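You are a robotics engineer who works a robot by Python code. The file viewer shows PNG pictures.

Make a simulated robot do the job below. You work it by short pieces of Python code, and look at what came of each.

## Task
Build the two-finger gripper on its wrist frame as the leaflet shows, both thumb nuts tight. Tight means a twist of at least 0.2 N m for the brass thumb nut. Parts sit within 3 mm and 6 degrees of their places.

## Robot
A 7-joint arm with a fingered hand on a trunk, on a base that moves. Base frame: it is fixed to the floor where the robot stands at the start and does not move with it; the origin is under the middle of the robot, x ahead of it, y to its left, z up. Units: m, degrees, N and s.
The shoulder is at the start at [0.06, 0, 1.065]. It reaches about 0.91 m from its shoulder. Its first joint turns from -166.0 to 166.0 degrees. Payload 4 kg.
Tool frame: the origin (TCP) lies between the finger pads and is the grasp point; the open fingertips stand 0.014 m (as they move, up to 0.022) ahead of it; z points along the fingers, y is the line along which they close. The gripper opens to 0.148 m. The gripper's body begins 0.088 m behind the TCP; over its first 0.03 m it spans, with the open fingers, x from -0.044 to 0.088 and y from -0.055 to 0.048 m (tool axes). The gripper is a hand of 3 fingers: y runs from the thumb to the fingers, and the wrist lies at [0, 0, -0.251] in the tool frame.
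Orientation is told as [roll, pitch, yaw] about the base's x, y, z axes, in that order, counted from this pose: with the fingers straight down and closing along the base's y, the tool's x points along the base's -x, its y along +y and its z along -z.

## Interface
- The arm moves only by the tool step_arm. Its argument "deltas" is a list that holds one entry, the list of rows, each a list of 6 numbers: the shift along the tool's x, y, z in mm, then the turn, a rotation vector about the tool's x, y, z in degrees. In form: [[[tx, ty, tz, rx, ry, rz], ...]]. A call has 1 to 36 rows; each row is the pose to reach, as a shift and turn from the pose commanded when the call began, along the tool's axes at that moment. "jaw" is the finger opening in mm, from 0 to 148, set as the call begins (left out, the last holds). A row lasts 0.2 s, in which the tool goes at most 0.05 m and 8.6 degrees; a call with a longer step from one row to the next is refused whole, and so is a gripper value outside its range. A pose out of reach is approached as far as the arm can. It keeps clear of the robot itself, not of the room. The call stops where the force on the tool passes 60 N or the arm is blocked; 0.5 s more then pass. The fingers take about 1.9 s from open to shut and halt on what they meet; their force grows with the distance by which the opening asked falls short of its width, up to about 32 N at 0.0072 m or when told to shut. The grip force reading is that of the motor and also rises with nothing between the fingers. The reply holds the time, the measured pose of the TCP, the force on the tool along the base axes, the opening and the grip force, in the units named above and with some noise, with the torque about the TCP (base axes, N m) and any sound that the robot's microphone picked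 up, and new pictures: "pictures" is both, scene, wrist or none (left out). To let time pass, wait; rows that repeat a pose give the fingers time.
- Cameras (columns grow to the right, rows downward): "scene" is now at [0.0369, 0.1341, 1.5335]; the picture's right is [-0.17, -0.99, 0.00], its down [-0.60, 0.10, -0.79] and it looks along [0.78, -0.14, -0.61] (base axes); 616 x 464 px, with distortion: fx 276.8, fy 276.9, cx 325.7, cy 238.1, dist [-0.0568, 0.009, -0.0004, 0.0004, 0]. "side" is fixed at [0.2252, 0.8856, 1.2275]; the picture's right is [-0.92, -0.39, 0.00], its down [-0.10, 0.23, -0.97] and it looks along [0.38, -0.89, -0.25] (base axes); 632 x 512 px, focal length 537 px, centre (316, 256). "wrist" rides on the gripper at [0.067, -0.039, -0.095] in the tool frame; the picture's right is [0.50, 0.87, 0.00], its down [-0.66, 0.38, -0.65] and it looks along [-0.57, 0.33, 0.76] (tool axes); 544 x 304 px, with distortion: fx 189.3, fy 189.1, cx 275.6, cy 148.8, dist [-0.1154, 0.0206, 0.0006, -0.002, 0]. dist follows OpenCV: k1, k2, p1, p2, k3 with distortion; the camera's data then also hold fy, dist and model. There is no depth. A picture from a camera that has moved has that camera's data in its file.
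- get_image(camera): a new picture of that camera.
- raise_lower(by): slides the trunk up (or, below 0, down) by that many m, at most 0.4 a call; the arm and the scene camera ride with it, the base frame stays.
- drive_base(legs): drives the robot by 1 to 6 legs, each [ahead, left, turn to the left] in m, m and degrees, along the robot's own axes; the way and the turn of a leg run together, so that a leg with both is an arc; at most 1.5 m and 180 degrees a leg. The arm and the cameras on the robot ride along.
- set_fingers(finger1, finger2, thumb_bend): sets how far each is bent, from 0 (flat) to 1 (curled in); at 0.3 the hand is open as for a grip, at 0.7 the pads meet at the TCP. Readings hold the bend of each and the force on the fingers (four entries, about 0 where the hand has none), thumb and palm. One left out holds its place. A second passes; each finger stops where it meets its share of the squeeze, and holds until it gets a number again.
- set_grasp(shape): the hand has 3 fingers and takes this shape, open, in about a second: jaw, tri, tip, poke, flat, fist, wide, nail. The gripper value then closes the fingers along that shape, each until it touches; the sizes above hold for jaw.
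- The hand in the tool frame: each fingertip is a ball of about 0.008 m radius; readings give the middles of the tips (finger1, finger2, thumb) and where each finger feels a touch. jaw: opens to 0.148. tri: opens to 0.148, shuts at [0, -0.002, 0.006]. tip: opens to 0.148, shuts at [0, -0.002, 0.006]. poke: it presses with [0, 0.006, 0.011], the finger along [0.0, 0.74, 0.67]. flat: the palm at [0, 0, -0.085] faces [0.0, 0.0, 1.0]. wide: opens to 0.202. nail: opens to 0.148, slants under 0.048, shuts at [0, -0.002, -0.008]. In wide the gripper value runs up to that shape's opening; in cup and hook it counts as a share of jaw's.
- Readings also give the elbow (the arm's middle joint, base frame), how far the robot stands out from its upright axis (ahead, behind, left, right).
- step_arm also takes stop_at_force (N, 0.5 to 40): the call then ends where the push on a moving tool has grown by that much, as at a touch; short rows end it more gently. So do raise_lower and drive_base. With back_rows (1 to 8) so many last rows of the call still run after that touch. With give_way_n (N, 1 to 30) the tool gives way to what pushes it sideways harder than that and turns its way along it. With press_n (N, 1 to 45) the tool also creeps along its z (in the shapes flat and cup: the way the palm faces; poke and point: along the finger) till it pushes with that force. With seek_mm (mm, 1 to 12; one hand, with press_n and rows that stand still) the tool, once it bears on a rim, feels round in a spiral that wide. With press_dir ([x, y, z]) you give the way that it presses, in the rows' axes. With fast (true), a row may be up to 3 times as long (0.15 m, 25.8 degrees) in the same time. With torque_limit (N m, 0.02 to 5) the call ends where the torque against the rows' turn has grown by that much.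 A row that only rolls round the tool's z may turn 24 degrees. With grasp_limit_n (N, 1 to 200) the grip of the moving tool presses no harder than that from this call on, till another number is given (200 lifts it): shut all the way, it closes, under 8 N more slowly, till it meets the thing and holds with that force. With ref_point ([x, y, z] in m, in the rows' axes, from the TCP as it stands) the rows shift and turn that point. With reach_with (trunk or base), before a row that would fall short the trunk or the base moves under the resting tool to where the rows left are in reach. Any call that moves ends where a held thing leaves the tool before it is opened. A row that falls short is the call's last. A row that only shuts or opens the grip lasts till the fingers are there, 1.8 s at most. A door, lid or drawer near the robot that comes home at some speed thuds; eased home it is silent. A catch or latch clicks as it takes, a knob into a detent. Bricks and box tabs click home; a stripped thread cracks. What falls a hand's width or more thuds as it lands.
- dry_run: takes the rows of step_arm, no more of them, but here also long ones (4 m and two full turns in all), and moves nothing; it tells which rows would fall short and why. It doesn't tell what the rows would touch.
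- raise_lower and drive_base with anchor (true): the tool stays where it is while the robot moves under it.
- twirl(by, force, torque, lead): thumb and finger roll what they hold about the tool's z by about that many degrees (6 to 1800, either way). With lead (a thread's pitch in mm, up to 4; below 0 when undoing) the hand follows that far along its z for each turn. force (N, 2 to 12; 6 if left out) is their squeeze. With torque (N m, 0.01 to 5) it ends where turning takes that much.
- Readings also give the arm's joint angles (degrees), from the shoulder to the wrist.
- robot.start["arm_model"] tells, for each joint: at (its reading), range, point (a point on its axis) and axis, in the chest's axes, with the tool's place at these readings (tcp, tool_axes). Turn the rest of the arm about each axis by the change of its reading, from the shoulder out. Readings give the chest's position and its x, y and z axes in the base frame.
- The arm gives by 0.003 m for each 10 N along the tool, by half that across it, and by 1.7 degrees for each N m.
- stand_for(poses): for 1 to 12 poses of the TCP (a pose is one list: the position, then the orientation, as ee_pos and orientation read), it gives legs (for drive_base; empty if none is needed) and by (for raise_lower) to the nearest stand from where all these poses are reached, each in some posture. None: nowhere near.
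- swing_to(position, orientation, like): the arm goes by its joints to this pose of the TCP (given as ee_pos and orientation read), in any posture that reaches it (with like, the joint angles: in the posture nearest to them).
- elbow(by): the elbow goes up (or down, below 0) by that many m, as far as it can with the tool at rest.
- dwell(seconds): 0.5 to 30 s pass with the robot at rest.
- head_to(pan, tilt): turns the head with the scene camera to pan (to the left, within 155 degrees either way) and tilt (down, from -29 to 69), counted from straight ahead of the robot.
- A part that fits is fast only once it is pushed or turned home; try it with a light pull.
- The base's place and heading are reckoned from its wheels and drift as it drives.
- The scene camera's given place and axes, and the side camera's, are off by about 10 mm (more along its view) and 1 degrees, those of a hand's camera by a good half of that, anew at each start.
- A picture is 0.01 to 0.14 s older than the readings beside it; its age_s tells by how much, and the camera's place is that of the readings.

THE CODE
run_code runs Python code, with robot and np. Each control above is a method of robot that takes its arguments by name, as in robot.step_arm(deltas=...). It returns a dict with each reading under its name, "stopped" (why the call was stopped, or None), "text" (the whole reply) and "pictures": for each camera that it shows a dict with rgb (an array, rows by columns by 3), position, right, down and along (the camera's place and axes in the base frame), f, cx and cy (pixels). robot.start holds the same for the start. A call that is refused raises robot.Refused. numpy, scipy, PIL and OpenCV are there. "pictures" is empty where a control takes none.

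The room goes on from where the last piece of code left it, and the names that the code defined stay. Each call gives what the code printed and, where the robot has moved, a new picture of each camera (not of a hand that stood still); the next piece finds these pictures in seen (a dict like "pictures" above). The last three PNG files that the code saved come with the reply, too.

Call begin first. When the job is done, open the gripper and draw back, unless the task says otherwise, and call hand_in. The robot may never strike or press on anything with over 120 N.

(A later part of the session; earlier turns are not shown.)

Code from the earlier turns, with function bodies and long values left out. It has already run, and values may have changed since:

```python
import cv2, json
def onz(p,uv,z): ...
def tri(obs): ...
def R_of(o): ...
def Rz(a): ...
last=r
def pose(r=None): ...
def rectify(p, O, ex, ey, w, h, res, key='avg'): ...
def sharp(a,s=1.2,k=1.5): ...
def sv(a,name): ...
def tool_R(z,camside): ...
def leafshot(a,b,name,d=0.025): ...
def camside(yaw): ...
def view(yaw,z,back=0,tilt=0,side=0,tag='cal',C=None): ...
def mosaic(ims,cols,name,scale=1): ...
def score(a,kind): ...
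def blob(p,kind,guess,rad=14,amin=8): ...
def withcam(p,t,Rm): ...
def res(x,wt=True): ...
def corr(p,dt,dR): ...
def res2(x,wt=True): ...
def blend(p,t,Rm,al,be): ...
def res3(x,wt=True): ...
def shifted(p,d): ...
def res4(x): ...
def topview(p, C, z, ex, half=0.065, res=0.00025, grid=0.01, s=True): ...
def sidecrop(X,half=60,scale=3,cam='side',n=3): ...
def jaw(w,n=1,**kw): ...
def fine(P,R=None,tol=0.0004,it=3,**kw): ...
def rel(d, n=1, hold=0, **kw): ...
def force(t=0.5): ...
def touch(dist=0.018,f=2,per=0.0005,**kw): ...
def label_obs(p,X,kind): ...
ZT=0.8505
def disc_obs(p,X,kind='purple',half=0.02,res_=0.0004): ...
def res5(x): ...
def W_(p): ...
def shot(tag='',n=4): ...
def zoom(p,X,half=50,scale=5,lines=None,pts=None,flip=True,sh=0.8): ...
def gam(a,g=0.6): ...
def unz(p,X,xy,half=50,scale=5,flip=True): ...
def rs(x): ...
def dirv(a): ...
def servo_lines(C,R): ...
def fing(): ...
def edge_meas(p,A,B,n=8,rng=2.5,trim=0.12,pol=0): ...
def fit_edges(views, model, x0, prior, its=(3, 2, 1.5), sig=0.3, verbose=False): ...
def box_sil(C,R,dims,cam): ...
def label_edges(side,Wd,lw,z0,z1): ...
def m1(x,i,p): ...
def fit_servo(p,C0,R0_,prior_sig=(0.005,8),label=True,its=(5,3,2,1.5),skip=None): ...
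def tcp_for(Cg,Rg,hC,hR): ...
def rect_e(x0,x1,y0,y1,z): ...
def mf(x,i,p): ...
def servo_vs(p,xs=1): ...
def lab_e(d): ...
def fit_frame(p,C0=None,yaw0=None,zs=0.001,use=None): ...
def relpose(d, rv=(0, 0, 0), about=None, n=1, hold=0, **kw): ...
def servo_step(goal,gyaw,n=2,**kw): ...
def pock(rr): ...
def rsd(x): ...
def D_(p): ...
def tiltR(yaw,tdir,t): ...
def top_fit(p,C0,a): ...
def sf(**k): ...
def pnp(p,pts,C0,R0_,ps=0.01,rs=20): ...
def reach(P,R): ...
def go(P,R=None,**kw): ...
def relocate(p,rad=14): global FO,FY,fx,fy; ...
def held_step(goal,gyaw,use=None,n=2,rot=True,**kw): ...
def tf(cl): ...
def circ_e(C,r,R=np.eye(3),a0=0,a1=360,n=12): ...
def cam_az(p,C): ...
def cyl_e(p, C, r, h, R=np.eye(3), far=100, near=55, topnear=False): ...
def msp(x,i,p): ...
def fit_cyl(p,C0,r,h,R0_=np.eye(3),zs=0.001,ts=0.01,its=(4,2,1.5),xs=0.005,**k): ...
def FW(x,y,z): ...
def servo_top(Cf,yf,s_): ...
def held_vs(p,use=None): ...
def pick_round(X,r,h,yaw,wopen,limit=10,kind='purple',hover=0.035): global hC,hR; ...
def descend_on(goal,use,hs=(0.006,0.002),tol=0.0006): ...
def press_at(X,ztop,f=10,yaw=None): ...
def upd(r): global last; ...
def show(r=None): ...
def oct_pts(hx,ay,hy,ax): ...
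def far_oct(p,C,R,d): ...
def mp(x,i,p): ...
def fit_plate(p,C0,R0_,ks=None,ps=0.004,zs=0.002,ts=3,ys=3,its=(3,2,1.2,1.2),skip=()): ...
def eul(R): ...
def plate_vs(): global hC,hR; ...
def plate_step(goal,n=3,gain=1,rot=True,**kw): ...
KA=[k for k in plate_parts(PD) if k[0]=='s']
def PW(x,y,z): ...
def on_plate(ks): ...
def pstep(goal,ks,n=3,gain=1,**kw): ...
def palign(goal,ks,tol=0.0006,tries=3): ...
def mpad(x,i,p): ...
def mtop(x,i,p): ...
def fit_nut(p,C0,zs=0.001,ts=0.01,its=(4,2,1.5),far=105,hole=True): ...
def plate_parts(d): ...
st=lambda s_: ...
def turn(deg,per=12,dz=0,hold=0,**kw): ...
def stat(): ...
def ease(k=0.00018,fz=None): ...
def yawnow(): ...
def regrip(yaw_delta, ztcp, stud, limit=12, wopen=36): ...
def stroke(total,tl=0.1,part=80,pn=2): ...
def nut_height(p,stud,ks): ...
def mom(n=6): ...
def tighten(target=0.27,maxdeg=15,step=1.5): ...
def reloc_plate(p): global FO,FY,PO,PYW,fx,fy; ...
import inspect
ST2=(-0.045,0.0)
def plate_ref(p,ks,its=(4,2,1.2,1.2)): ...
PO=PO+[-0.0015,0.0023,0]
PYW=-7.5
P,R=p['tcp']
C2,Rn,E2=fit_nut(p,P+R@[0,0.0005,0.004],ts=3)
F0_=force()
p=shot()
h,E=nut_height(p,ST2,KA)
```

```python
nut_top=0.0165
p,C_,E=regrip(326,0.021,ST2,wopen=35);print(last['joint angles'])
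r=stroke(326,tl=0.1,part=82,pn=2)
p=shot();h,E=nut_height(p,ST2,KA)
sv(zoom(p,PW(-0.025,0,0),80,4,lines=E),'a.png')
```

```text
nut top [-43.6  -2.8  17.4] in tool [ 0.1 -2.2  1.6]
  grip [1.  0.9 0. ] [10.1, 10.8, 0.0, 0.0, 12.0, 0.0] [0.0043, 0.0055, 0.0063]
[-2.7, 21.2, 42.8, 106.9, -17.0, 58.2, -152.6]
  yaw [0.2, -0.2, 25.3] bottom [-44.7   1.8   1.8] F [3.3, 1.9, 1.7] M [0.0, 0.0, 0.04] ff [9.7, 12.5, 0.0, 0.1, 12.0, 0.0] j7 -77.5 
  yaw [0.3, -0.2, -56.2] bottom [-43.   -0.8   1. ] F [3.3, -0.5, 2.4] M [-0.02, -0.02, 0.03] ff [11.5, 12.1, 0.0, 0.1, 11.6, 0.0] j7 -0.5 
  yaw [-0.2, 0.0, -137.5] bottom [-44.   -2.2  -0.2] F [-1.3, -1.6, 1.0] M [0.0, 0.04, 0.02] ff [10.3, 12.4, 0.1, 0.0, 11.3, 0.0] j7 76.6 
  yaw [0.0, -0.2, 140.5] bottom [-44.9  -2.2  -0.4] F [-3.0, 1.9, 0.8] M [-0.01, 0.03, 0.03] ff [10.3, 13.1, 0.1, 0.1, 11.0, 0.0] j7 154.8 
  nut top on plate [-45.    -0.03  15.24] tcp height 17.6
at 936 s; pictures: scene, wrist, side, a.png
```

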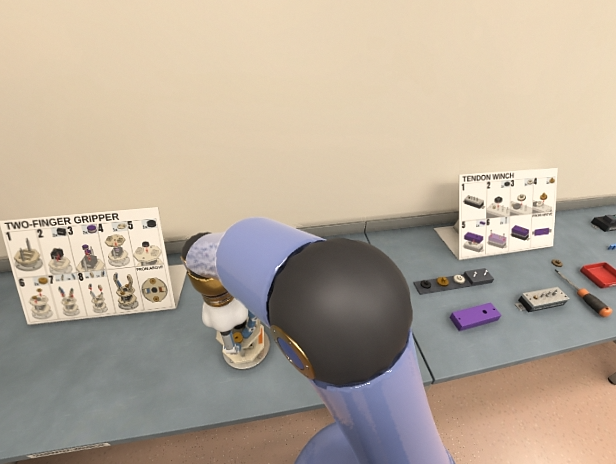

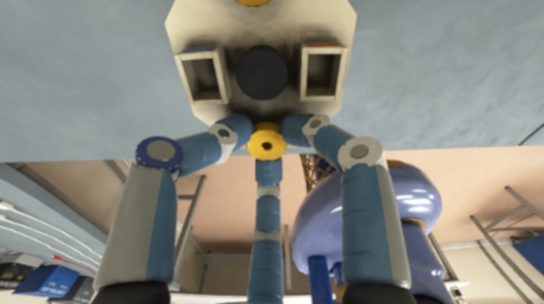

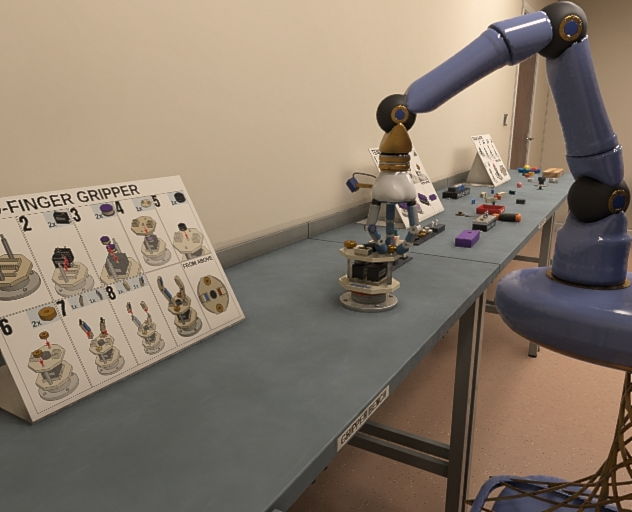

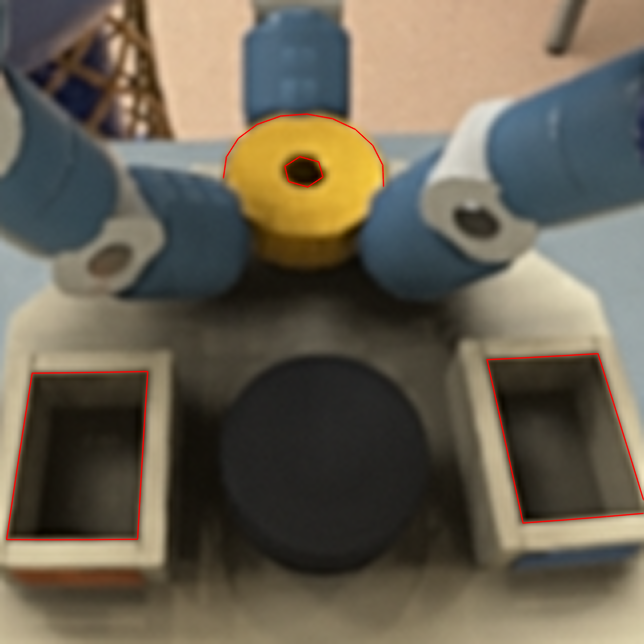

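```python
def regrip2(delta,ztcp,**kw):
    ease(fz=0);jaw(35,1);P,R=pose();rel([0,0,max(0.001,PO[2]+0.022-P[2])],2)
    return regrip(delta,ztcp,ST2,wopen=35,**kw)
nut_top=0.0155
p,C_,E=regrip2(326,0.0205);print(last['joint angles'])
r=stroke(326,tl=0.1,part=82,pn=2)
p=shot();h,E=nut_height(p,ST2,KA)
sv(zoom(p,PW(-0.025,0,0),80,4,lines=E),'a.png')
```

```text
nut top [-44.1  -0.8  15.7] in tool [ 1.1 -1.1  4.5]
  grip [1.3 2.2 0.1] [10.9, 11.3, 0.0, 0.1, 12.2, 0.1] [0.0052, 0.0066, 0.0061]
[-3.2, 21.5, 42.3, 106.3, -16.8, 58.7, -152.8]
  yaw [-0.1, 0.2, 25.0] bottom [-43.7   0.8   2.2] F [3.1, -0.4, 1.3] M [-0.03, 0.01, -0.01] ff [9.6, 11.8, 0.1, 0.0, 13.5, 0.1] j7 -77.0 
  yaw [-0.3, -0.3, -56.4] bottom [-42.1   0.4   0.4] F [1.4, -3.2, 1.0] M [-0.04, -0.02, 0.03] ff [10.3, 12.0, 0.0, 0.0, 12.6, 0.0] j7 0.0 
  yaw [0.1, -0.2, -137.8] bottom [-43.1  -1.    1.9] F [-0.7, -2.0, 0.3] M [-0.04, 0.04, 0.04] ff [10.0, 12.2, 0.0, 0.1, 11.8, 0.1] j7 77.1 
  yaw [0.1, 0.0, 141.0] bottom [-45.8   0.    0.1] F [-1.3, 0.5, 2.1] M [0.05, -0.02, 0.02] ff [11.2, 12.3, 0.0, 0.0, 12.5, 0.0] j7 154.2 
  nut top on plate [-45.     0.02  14.22] tcp height 17.8
at 958 s; pictures: scene, wrist, side, a.png
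```

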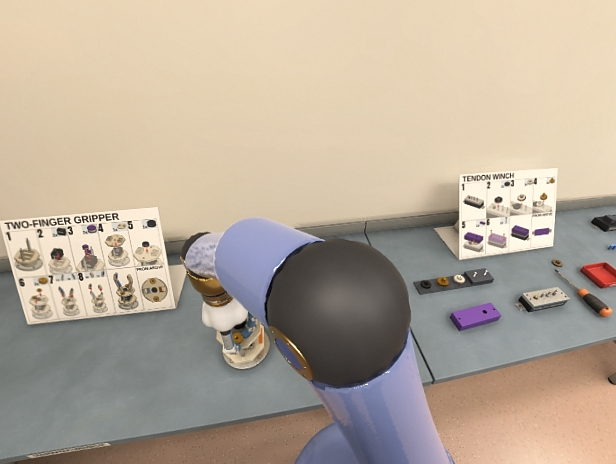

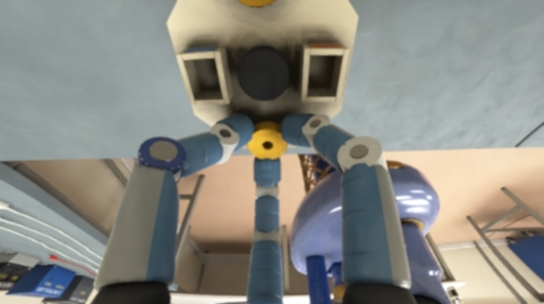

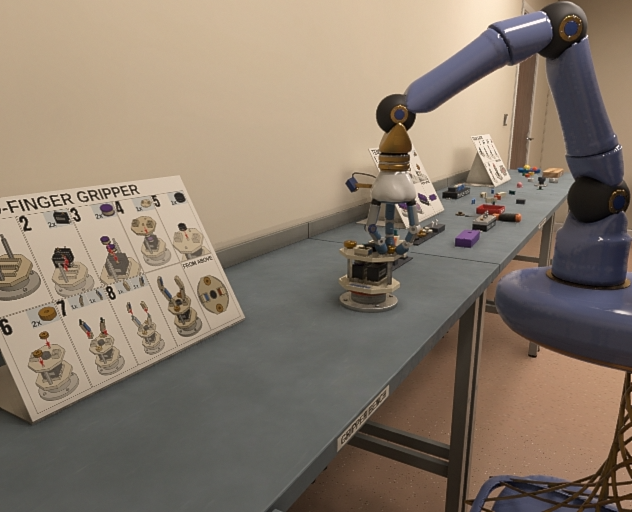

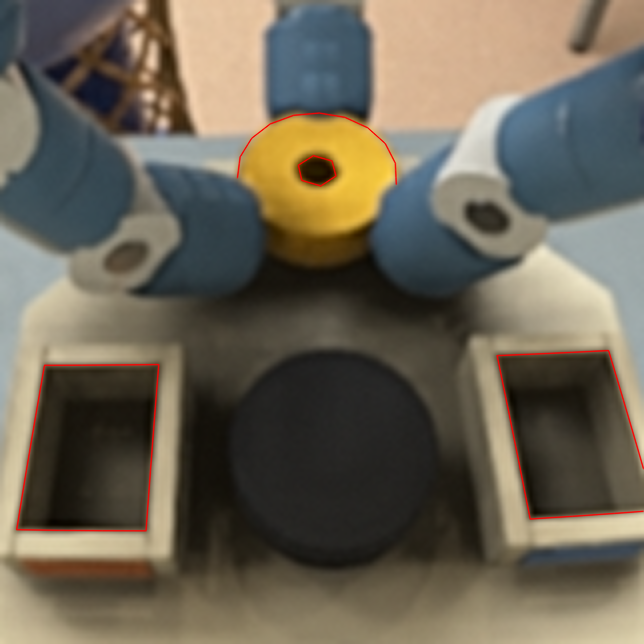

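```python
nut_top=0.0148
p,C_,E=regrip2(326,0.020);print(last['joint angles'])
r=stroke(326,tl=0.1,part=66,pn=2)
print(mom(6))
p=shot()
sv(zoom(p,PW(-0.035,0,0),80,4),'a.png')
```

```text
nut top [-43.1   0.1  14. ] in tool [ 0.8 -2.2  4.6]
  grip [ 0.2  0.9 -0.2] [7.2, 8.6, 0.0, 0.0, 8.3, 0.0] [0.0055, 0.0061, 0.0051]
[-3.7, 21.2, 41.5, 106.4, -16.6, 58.5, -153.4]
  yaw [0.3, 0.0, 41.8] bottom [-44.1   1.5   0.6] F [1.0, -0.4, 2.4] M [-0.01, -0.03, 0.04] ff [8.6, 10.2, 0.0, 0.0, 10.7, 0.0] j7 -93.5 
  yaw [-0.1, 0.1, -23.6] bottom [-43.4   1.5   0.5] F [1.1, -1.2, -0.1] M [0.0, 0.0, 0.02] ff [9.2, 10.3, 0.0, 0.0, 11.0, 0.1] j7 -31.6 
  yaw [-0.2, -0.2, -88.7] bottom [-43.4   0.5   2.1] F [1.0, -1.5, 1.3] M [-0.03, 0.0, 0.03] ff [10.5, 11.9, 0.0, 0.0, 11.5, 0.0] j7 30.3 
  yaw [0.0, -0.2, -154.2] bottom [-44.2   0.3   1.9] F [-0.1, -0.2, 2.0] M [0.01, -0.03, 0.01] ff [9.7, 10.5, 0.1, 0.0, 10.2, 0.0] j7 92.5 
  yaw [-0.1, -0.2, 141.1] bottom [-45.4   0.7   0.2] F [0.0, 0.7, 1.3] M [0.0, -0.03, -0.01] ff [7.8, 8.6, 0.0, 0.0, 8.4, 0.0] j7 153.8 
(array([0.0067, 0.    , 0.035 ]), array([ 0.17  , -0.145 ,  1.6617]))
at 985 s; pictures: scene, wrist, side, a.png
```

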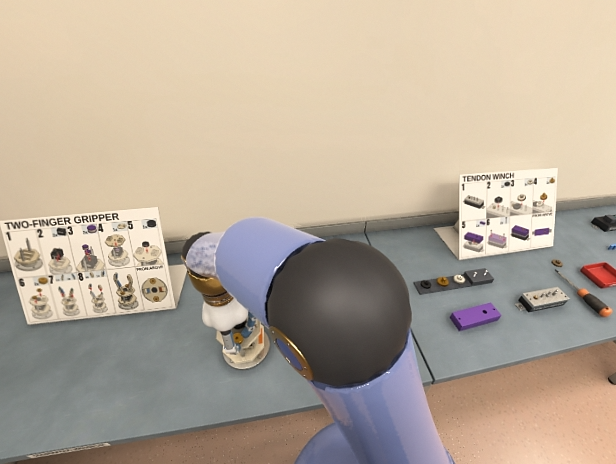

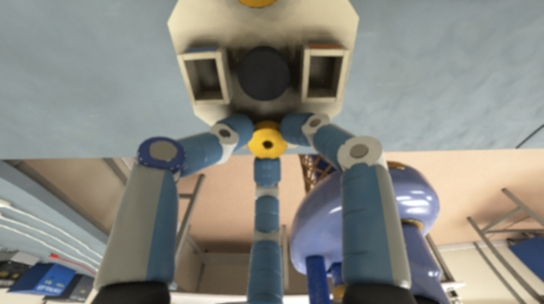

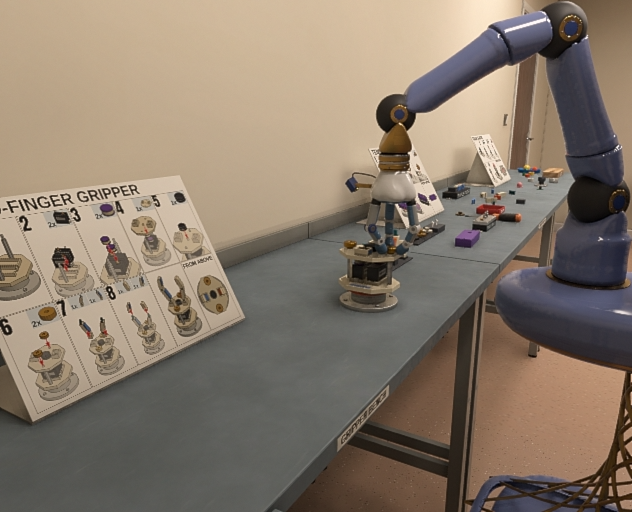

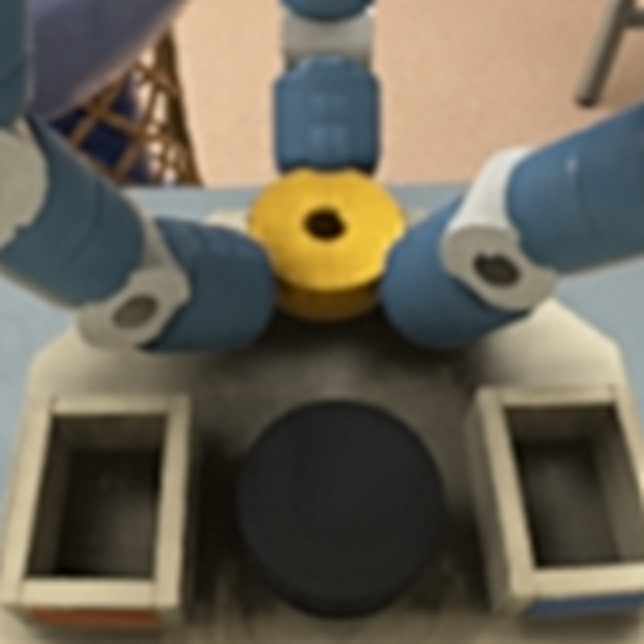

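```python
h,E=nut_height(p,ST2,KA)
nut_top=0.0142
p,C_,E=regrip2(326,0.0195);print(last['joint angles'])
r=stroke(326,tl=0.1,part=66,pn=2)
print(mom(6))
p=shot()
sv(zoom(p,PW(-0.035,0,0),80,4),'a.png')
```

```text
nut top on plate [-44.99   0.07  13.29] tcp height 17.9
  nut top [-44.1   0.5  15.4] in tool [ 1.9 -1.3  3.9]
  grip [0.6 1.1 0.1] [10.1, 10.6, 0.0, 0.0, 11.8, 0.1] [0.0049, 0.0063, 0.0066]
[-3.8, 21.2, 41.3, 106.6, -16.2, 58.3, -153.6]
  yaw [0.0, -0.1, 41.8] bottom [-44.3   0.8   1.2] F [2.6, 0.4, 1.3] M [0.0, -0.03, 0.03] ff [9.7, 12.0, 0.0, 0.0, 12.7, 0.0] j7 -93.1 
  yaw [-0.1, 0.1, -23.6] bottom [-43.    0.2  -0.8] F [3.7, 0.1, 2.4] M [0.01, -0.02, 0.05] ff [10.1, 12.4, 0.0, 0.1, 12.5, 0.0] j7 -31.7 
  yaw [-0.2, 0.0, -88.3] bottom [-43.8  -1.3   0.2] F [0.7, -1.4, 0.7] M [-0.01, 0.01, 0.13] ff [11.4, 11.4, 0.1, 0.1, 12.3, 0.1] j7 29.5 stopped in row 6: the torque grew by the amount asked; the commanded pose is now the measu
(array([-0.0067, -0.0133,  0.1667]), array([ 0.2217, -1.165 ,  0.68  ]))
at 1008 s; pictures: scene, wrist, side, a.png
```

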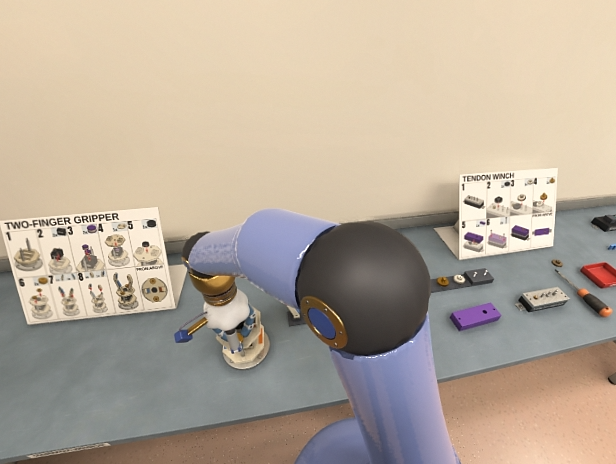

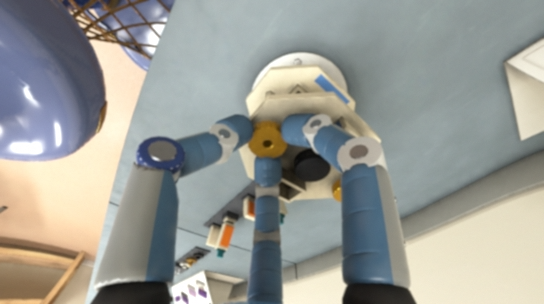

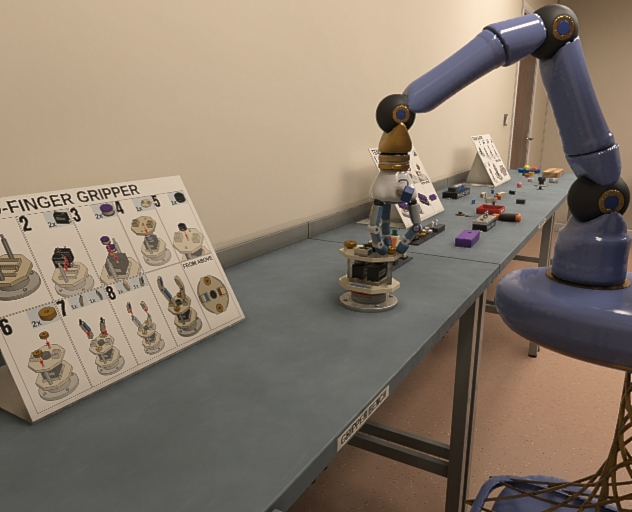

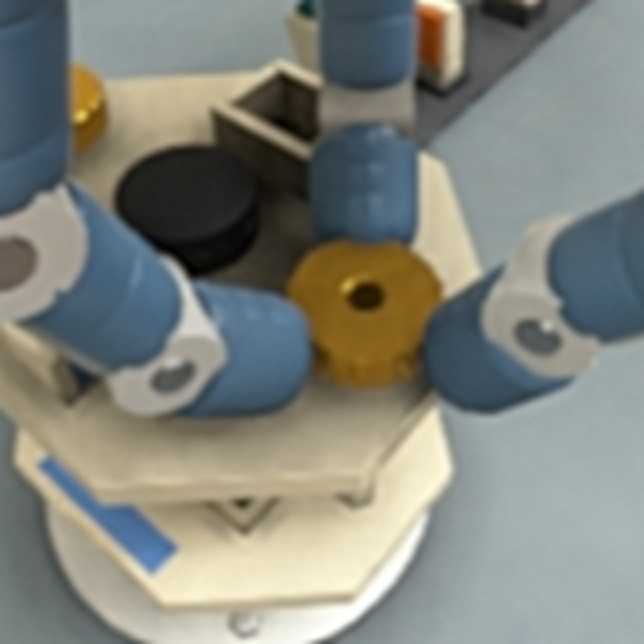

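```python
jaw(35,1);turn(-5)
P,R=pose();rel([0,0,PO[2]+0.0158-P[2]],3,stop_at_force=3);show()
p=shot();P,R=pose();C,_,E=fit_nut(p,PW(-0.045,0,0.014),zs=0.001,far=100);print('nut top in tool',np.round(R.T@(C-P)*1000,1))
d=C-P;d[2]=0
if np.linalg.norm(d)>0.0008: rel(0.7*d)
M0,F0=mom(12);print(M0,F0)
jaw(0,2,grasp_limit_n=32);print(ease(fz=0),last['finger forces'],last['touch']);print(mom(4))
m=tighten(0.265,maxdeg=15,step=1.5)
print(mom(10)[0]-M0)
```

```text
t 1010.4 pos [0.4903, -0.1123, 0.9771] ori [-0.2, 0.0, -83.7] F [0.3, -0.8, -0.3] M [0.03, -0.02, -0.01] w 0.0357 gf 0.0 stop 
nut top in tool [0.3 0.6 1.2]
[-0.0025 -0.0008 -0.0033] [-0.0283  0.0467  0.075 ]
[-2.12 -1.43 -0.4 ] [27.5, 27.2, 0.0, 0.1, 29.7, 0.0] [[0.0117, 0.0069, 0.005], [-0.0122, 0.0076, 0.0051], [0.0015, -0.0123, 0.006]]
(array([ 0.0075, -0.005 ,  0.0975]), array([-1.175 , -0.76  ,  0.1225]))
1.5 yaw -84.7 Mz 0.180 [-0.02  0.03] [-2.7 -0.1  0.1] [[15.1, 9.1], [-16.0, 9.3], [-0.4, -15.8]] [27.3, 28.0]
3.0 yaw -86.2 Mz 0.163 [0.03 0.  ] [-0.2  2.3 -0. ] [[15.1, 9.1], [-16.1, 10.2], [0.1, -16.2]] [29.0, 28.2]
4.5 yaw -87.7 Mz 0.160 [-0.01  0.01] [ 0.1  1.5 -0.1] [[15.0, 10.6], [-16.0, 8.8], [0.1, -16.7]] [28.0, 30.2]
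6.0 yaw -89.0 Mz 0.157 [ 0.01 -0.02] [0.6 2.4 0.1] [[15.0, 10.6], [-16.0, 8.8], [-0.4, -16.1]] [29.2, 29.4]
7.5 yaw -90.9 Mz 0.173 [ 0.   -0.01] [-1.3  2.8  0. ] [[15.2, 9.0], [-16.0, 8.8], [-0.4, -16.6]] [30.0, 28.4]
9.0 yaw -92.1 Mz 0.190 [ 0.02 -0.01] [ 0.3  3.  -0.1] [[15.2, 9.0], [-16.0, 8.8], [-0.4, -16.6]] [30.3, 28.8]
10.5 yaw -93.7 Mz 0.187 [ 0.   -0.01] [0.4 3.3 0.1] [[14.7, 9.0], [-16.0, 8.8], [-0.4, -16.6]] [29.7, 29.2]
12.0 yaw -94.9 Mz 0.173 [0.03 0.01] [0.3 3.5 0.2] [[15.5, 8.6], [-16.0, 8.8], [-0.4, -16.6]] [29.3, 29.0]
13.5 yaw -96.7 Mz 0.193 [0.   0.03] [-1.2  4.  -0. ] [[15.5, 8.6], [-16.0, 8.8], [-0.4, -16.6]] [29.0, 27.8]
15.0 yaw -98.2 Mz 0.200 [0.01 0.06] [-1.8  3.8  0.1] [[15.5, 8.6], [-16.0, 8.8], [-0.4, -16.6]] [29.0, 27.7]
[0.0185 0.0398 0.2083]
at 1045 s; pictures: scene, wrist, side
```

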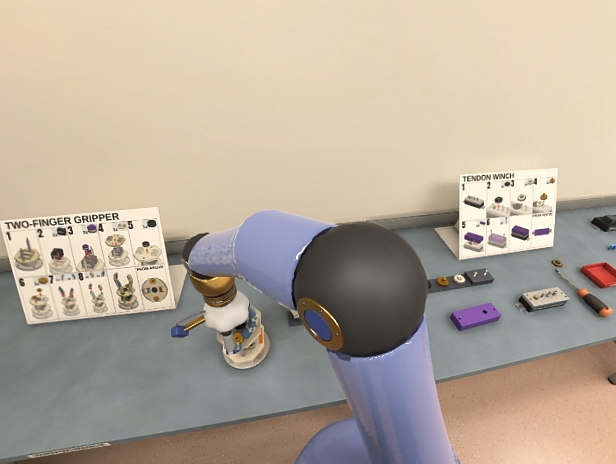

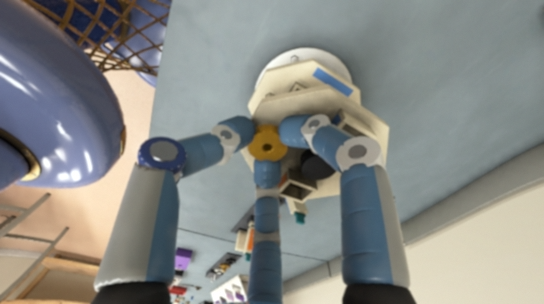

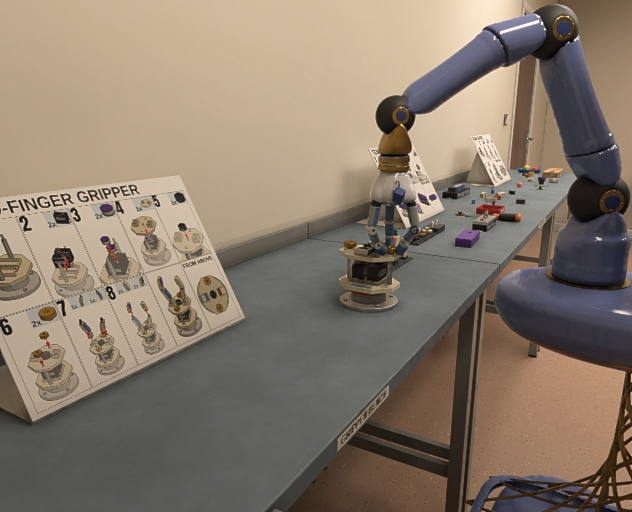

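```python
ease(fz=0)
m=tighten(0.275,maxdeg=18,step=2)
print(mom(10)[0]-M0)
```

```text
2 yaw -99.9 Mz 0.183 [-0.    0.04] [ 0.7  1.9 -0.1] [[16.0, 9.3], [-16.0, 8.8], [-0.4, -16.6]] [30.0, 29.8]
4 yaw -102.1 Mz 0.207 [0.   0.02] [ 1.   2.4 -0. ] [[16.0, 9.3], [-16.0, 8.8], [-0.4, -16.6]] [30.4, 29.2]
6 yaw -104.2 Mz 0.213 [0.03 0.02] [0.9 2.6 0.1] [[16.5, 9.1], [-16.1, 9.0], [-0.4, -16.6]] [31.5, 29.4]
8 yaw -106.1 Mz 0.233 [0.01 0.04] [ 0.2  2.4 -3.5] [[15.2, 8.8], [-15.3, 8.9], [-0.4, -16.6]] [29.9, 29.6]
10 yaw -107.9 Mz 0.250 [0.02 0.04] [-1.  -0.5 -3.6] [[15.2, 8.8], [-15.3, 8.9], [-0.4, -16.6]] [28.0, 31.0]
12 yaw -110.2 Mz 0.217 [0.05 0.08] [-0.4  1.9 -0.1] [[15.6, 9.3], [-15.3, 8.9], [-0.4, -16.6]] [29.4, 29.7]
14 yaw -112.1 Mz 0.233 [0.04 0.04] [0.1 2.3 0.1] [[15.8, 9.4], [-15.3, 8.9], [-0.4, -16.6]] [30.7, 29.1]
16 yaw -113.9 Mz 0.250 [0.02 0.02] [ 0.3  2.1 -0. ] [[15.8, 9.4], [-15.3, 8.9], [-0.4, -16.6]] [30.7, 29.0]
18 yaw -116.0 Mz 0.253 [0.04 0.03] [0.5 2.9 0. ] [[15.2, 9.6], [-15.3, 8.9], [-0.4, -16.6]] [29.6, 29.6]
[0.0315 0.0148 0.2413]
at 1070 s; pictures: scene, wrist, side
```

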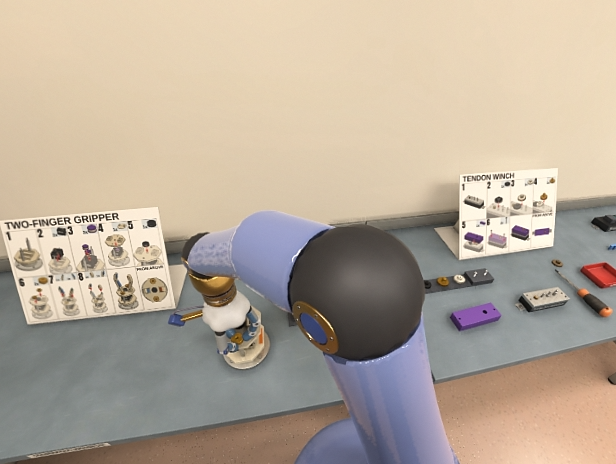

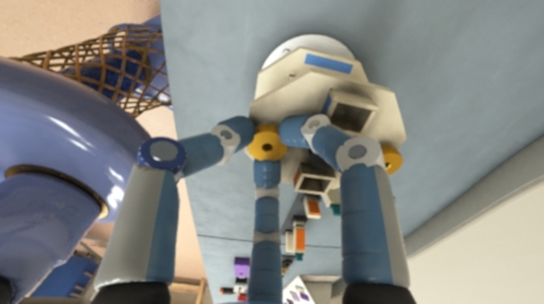

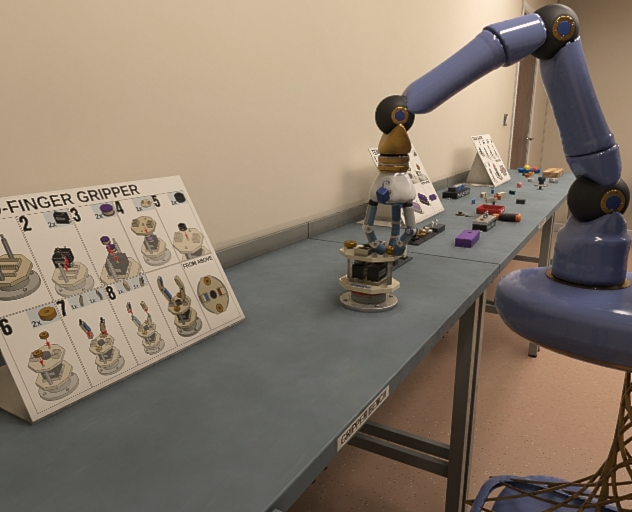

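```python
jaw(35,1);turn(-32)
P,R=pose();rel([0,0,PO[2]+0.0162-P[2]],1,stop_at_force=3);show()
p=shot();P,R=pose();C,_,E=fit_nut(p,PW(-0.045,0,0.014),zs=0.001,far=100);print('nut top in tool',np.round(R.T@(C-P)*1000,1))
d=C-P;d[2]=0
if np.linalg.norm(d)>0.0008: rel(0.7*d)
M0,F0=mom(12);print(M0,F0)
jaw(0,2,grasp_limit_n=32);print(ease(fz=0),last['finger forces'],last['touch']);print(mom(4))
m=tighten(0.285,maxdeg=24,step=2)
print(mom(10)[0]-M0)
```

```text
t 1073.1 pos [0.4907, -0.1141, 0.9767] ori [-0.2, 0.1, -84.5] F [0.0, -1.0, 0.7] M [0.0, -0.04, 0.01] w 0.0355 gf 0.1 stop 
nut top in tool [0.3 1.2 0.9]
[-0.0317 -0.03   -0.005 ] [-0.5325  0.1058  1.5442]
[-0.13 -1.31 -0.14] [27.4, 27.5, 0.0, 0.0, 28.4, 0.0] [[0.013, 0.0068, 0.0055], [-0.0113, 0.0059, 0.0048], [0.001, -0.0128, 0.0046]]
(array([-0.005 , -0.0225,  0.1025]), array([-0.1975, -1.265 , -0.0775]))
2 yaw -86.1 Mz 0.182 [-0.02 -0.05] [ 1.9 -1.9  0. ] [[16.1, 9.2], [-15.1, 9.0], [0.0, -18.1]] [28.8, 29.9]
4 yaw -88.0 Mz 0.262 [-0.   -0.02] [ 1.4 -1.9 -3. ] [[16.1, 9.2], [-15.1, 9.0], [0.0, -18.1]] [28.8, 29.6]
6 yaw -90.0 Mz 0.282 [ 0.   -0.02] [-0.2 -1.  -1.1] [[14.3, 8.7], [-14.9, 8.2], [0.0, -18.1]] [27.4, 29.7]
8 yaw -92.2 Mz 0.268 [-0.04 -0.03] [ 1.4 -2.  -3.2] [[14.3, 8.7], [-14.9, 8.2], [0.0, -18.1]] [27.6, 30.4]
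10 yaw -93.8 Mz 0.288 [ 0.   -0.01] [ 1.9 -2.  -3.6] [[15.9, 9.4], [-15.1, 8.8], [0.0, -18.1]] [28.4, 30.0]
[0.0097 0.     0.28  ]
at 1099 s; pictures: scene, wrist, side
```

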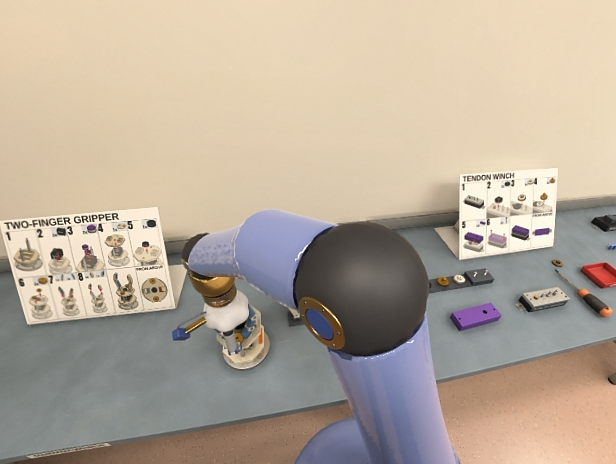

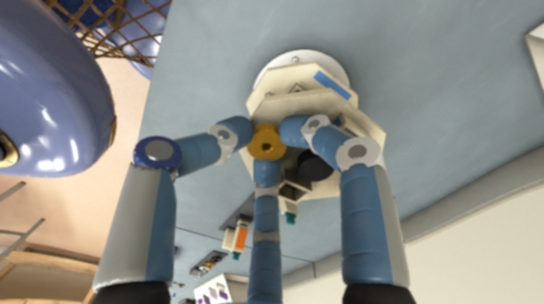

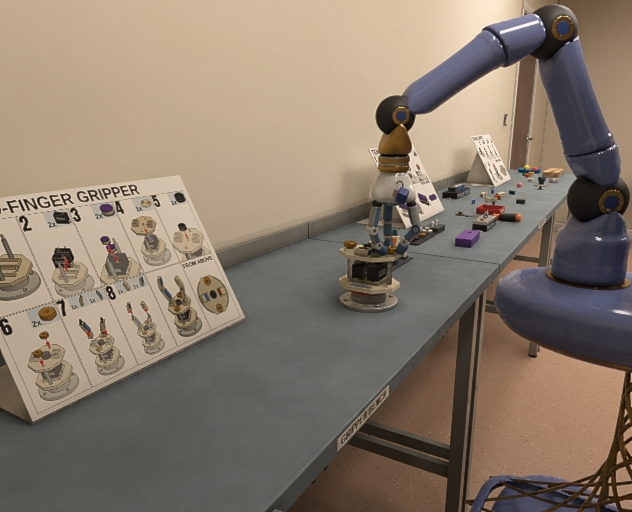

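```python
jaw(35,1);rel([0,0,0.03],3)
go(PW(0.045,0,0.045),R_of([0,0,-30]))
p=shot();P,R=pose();C,_,E=fit_nut(p,PW(0.045,0,0.014),zs=0.0005,far=100);print('nut top in tool',np.round(R.T@(C-P)*1000,1),Rz(PYW).T@(C-PO))
d=C-P;d[2]=0;rel(d)
P,R=pose();rel([0,0,PO[2]+0.025-P[2]],3,stop_at_force=3);show()
p=shot();P,R=pose();C,_,E=fit_nut(p,PW(0.045,0,0.014),zs=0.0005,far=100);print('nut top in tool',np.round(R.T@(C-P)*1000,1),Rz(PYW).T@(C-PO))
d=C-P;d[2]=0;rel(0.8*d)
P,R=pose();rel([0,0,PO[2]+0.0162-P[2]],5,stop_at_force=3);show()
p=shot();P,R=pose();C,_,E=fit_nut(p,PW(0.045,0,0.014),zs=0.001,far=100);print('nut top in tool',np.round(R.T@(C-P)*1000,1),Rz(PYW).T@(C-PO))
sv(zoom(p,C,80,4,lines=E),'a.png')
```

```text
nut top in tool [ 0.6 -0.1 29. ] [ 0.044  -0.0006  0.0141]
t 1107.4 pos [0.5813, -0.123, 0.9862] ori [0.1, 0.4, -30.3] F [-0.4, -0.2, 0.3] M [-0.04, -0.02, -0.02] w 0.0354 gf 0.1 stop 
nut top in tool [-0.9 -1.  12.1] [0.0469 0.0005 0.0138]
t 1109.3 pos [0.5806, -0.1256, 0.9769] ori [0.2, 0.4, -30.3] F [-0.6, 0.0, -0.2] M [-0.01, -0.01, -0.01] w 0.0354 gf 0.1 stop 
nut top in tool [0.2 1.3 2.7] [0.0465 0.0004 0.0139]
at 1109 s; pictures: scene, wrist, side, a.png
```

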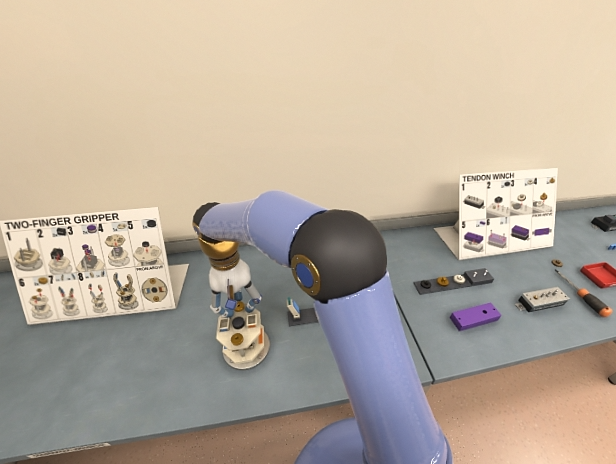

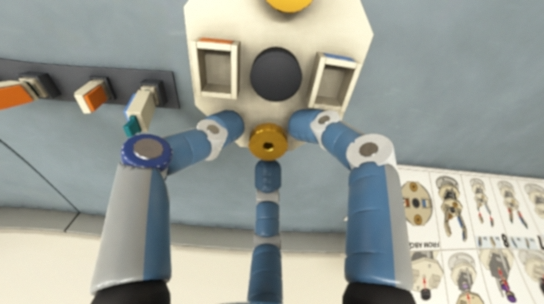

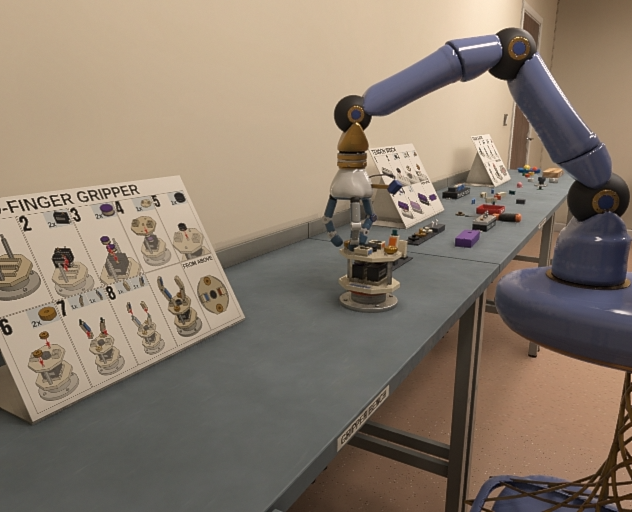

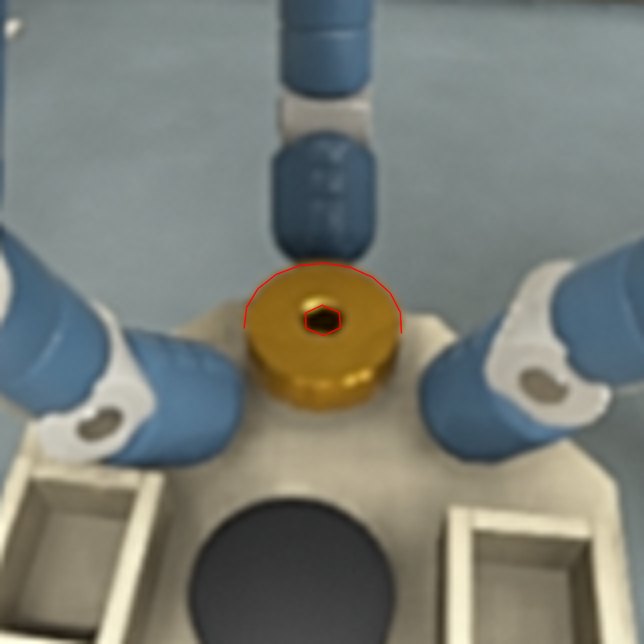

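```python
d=C-P;d[2]=0;rel(0.6*d+[0,0,-0.0006])
M0,F0=mom(12);print(M0,F0)
jaw(0,2,grasp_limit_n=32);print(ease(fz=0),last['finger forces'],last['touch']);print(mom(4))
m=tighten(0.26,maxdeg=12,step=1.2)
print(mom(8)[0]-M0)
```

```text
[ 0.0033 -0.005  -0.0067] [0.0858 0.0317 0.0783]
[-0.69 -1.08 -1.75] [28.7, 27.8, 0.1, 0.1, 29.6, 0.1] [[0.011, 0.0066, 0.005], [-0.0107, 0.0066, 0.005], [0.0004, -0.0134, 0.0049]]
(array([-0.0075,  0.0125,  0.0375]), array([-1.3575, -0.7825,  0.085 ]))
1.2 yaw -30.9 Mz 0.143 [ 0.02 -0.01] [-1.5 -0.9 -0.1] [[15.1, 8.5], [-14.8, 9.7], [-0.6, -16.4]] [28.6, 28.2]
2.4 yaw -32.2 Mz 0.160 [-0.01  0.01] [-1.5 -0.9  0.1] [[14.8, 8.5], [-14.8, 9.7], [-0.6, -16.4]] [28.9, 28.0]
3.5999999999999996 yaw -33.4 Mz 0.197 [0.01 0.01] [-1.4 -1.3  0. ] [[14.8, 8.5], [-14.5, 9.7], [-0.6, -16.4]] [29.2, 27.9]
4.8 yaw -34.4 Mz 0.277 [-0.01 -0.01] [ 1.3 -1.9 -0.1] [[15.1, 9.6], [-14.5, 9.7], [-0.6, -16.4]] [28.8, 30.3]
[-0.0071 -0.0025  0.2979]
at 1133 s; pictures: scene, wrist, side
```

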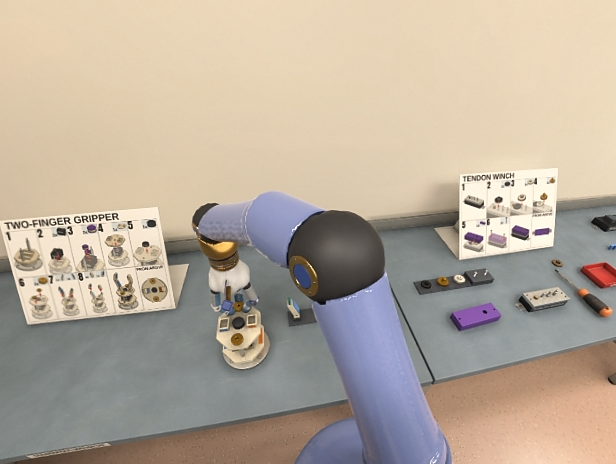

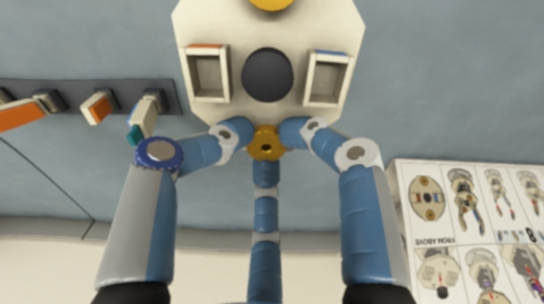

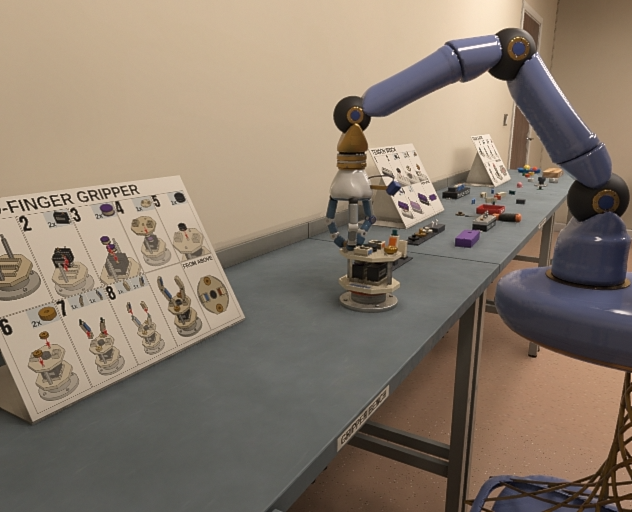

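```python
jaw(35,1,grasp_limit_n=10);rel([0,0,0.05],4)
jaw(140,1)
go([0.60,-0.30,1.03],R_of([0,0,-39]))
pa=shot()
sv(cv2.resize(pa['rgb'][::-1,::-1],None,fx=2.5,fy=2.5,interpolation=cv2.INTER_CUBIC),'a.png')
```

```text
at 1139 s; pictures: scene, wrist, side, a.png
```

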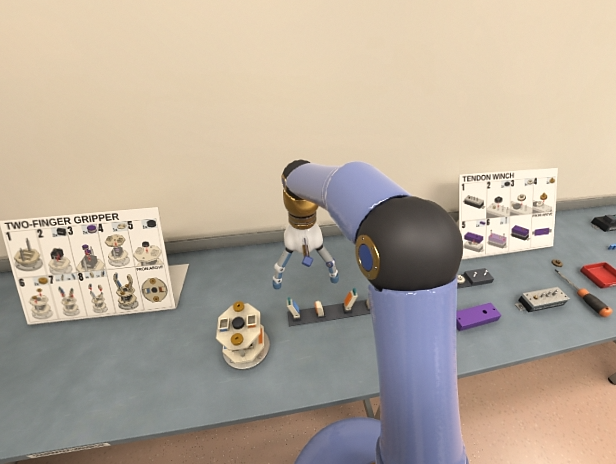

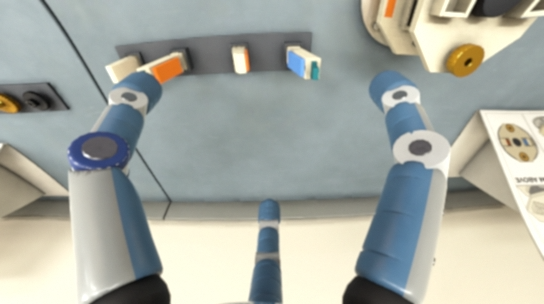

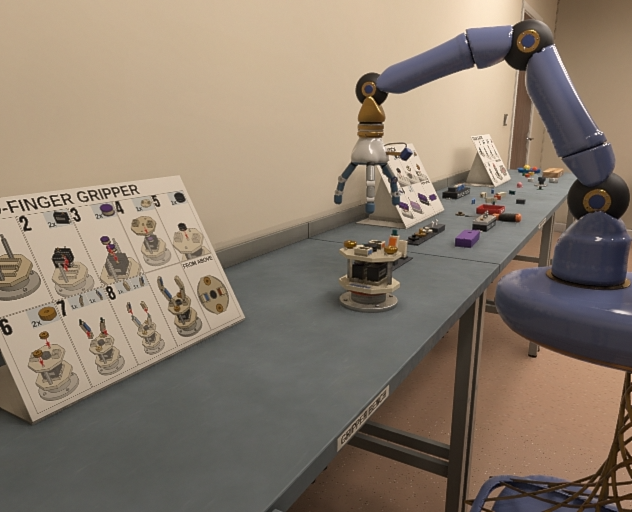

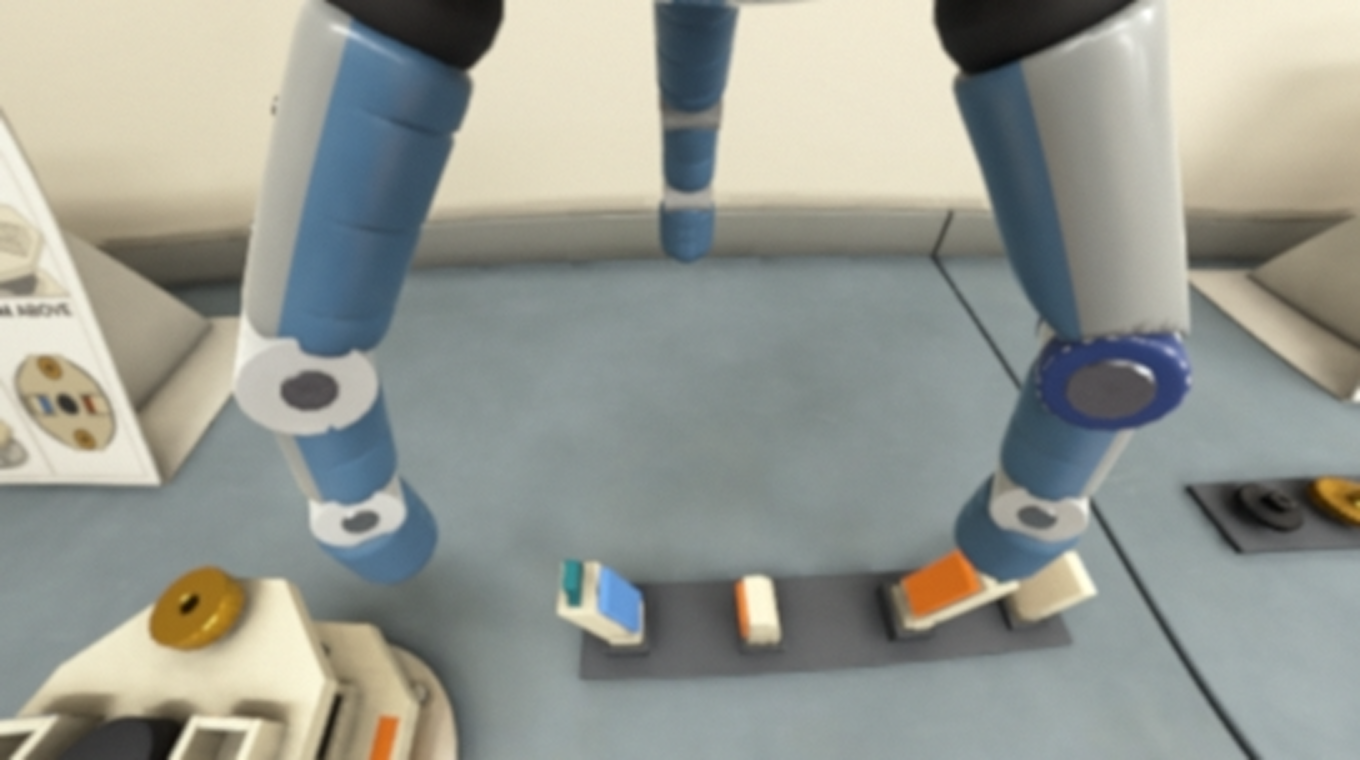

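```python
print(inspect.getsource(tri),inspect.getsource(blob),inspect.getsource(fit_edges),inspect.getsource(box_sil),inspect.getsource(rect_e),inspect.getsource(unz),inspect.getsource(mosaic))
def fl(u,v,s=2.5): return (543-((u+0.5)/s-0.5),303-((v+0.5)/s-0.5))
for nm,(u,v) in dict(a=(581,679),b=(1072,644),bl=(627,655),ot=(760,652),ol=(912,638),bt=(1033,628)).items(): print(nm,onz(pa,fl(u,v),ZT+0.002))
go([0.585,-0.42,1.03],R_of([0,0,-39]))
pb=shot()
sv(cv2.resize(pb['rgb'][::-1,::-1],None,fx=2.5,fy=2.5,interpolation=cv2.INTER_CUBIC),'a.png')
```

```text
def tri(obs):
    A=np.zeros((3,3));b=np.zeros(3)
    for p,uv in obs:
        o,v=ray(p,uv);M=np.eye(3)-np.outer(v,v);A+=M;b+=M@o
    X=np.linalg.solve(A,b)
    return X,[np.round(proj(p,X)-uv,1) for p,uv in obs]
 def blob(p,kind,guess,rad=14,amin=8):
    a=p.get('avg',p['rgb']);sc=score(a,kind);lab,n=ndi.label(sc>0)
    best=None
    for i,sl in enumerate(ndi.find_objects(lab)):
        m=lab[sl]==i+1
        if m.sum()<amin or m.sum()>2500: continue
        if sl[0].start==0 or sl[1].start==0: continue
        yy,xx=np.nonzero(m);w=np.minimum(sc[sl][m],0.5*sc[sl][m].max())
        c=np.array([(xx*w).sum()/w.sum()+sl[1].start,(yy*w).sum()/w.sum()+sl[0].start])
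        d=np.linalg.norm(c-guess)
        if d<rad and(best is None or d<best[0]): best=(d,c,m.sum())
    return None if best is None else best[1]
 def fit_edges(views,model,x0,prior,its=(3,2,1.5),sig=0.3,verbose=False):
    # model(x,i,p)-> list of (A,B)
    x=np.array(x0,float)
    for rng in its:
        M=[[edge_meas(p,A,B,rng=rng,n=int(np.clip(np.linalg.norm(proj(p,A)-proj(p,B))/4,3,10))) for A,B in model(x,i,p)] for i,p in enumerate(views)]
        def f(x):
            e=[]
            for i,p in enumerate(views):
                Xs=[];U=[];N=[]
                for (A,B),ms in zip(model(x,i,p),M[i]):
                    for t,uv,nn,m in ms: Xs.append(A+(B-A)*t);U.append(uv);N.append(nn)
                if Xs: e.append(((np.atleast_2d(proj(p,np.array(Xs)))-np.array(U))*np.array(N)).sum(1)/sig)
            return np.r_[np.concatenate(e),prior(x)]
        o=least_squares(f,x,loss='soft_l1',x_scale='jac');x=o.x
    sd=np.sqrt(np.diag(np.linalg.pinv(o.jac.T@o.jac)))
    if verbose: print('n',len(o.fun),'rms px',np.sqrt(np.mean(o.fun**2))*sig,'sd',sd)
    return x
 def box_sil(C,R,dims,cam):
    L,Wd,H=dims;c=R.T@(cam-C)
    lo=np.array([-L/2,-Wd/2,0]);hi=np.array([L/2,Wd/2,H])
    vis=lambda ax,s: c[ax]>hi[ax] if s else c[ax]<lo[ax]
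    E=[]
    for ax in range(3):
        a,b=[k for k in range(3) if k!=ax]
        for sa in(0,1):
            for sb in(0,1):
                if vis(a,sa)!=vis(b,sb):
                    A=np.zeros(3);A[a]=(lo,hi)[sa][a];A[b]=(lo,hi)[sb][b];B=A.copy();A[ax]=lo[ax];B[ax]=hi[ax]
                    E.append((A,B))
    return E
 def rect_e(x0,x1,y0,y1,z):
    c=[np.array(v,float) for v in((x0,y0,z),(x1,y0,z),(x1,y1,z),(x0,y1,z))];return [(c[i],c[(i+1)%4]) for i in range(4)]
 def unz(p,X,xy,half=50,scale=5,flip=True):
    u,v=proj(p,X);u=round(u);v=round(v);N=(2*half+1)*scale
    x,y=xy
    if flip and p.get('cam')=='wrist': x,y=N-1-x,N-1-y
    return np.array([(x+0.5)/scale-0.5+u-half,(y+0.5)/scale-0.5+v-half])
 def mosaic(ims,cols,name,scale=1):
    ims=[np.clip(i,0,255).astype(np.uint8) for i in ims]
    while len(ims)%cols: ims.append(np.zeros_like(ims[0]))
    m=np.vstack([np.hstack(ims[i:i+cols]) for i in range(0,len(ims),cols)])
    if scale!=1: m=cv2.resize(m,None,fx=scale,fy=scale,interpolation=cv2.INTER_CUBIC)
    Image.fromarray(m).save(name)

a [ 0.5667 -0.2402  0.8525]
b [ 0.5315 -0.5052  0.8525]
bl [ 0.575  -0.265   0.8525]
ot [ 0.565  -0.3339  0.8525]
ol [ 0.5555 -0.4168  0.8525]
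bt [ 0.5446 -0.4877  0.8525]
at 1140 s; pictures: scene, wrist, side, a.png
```

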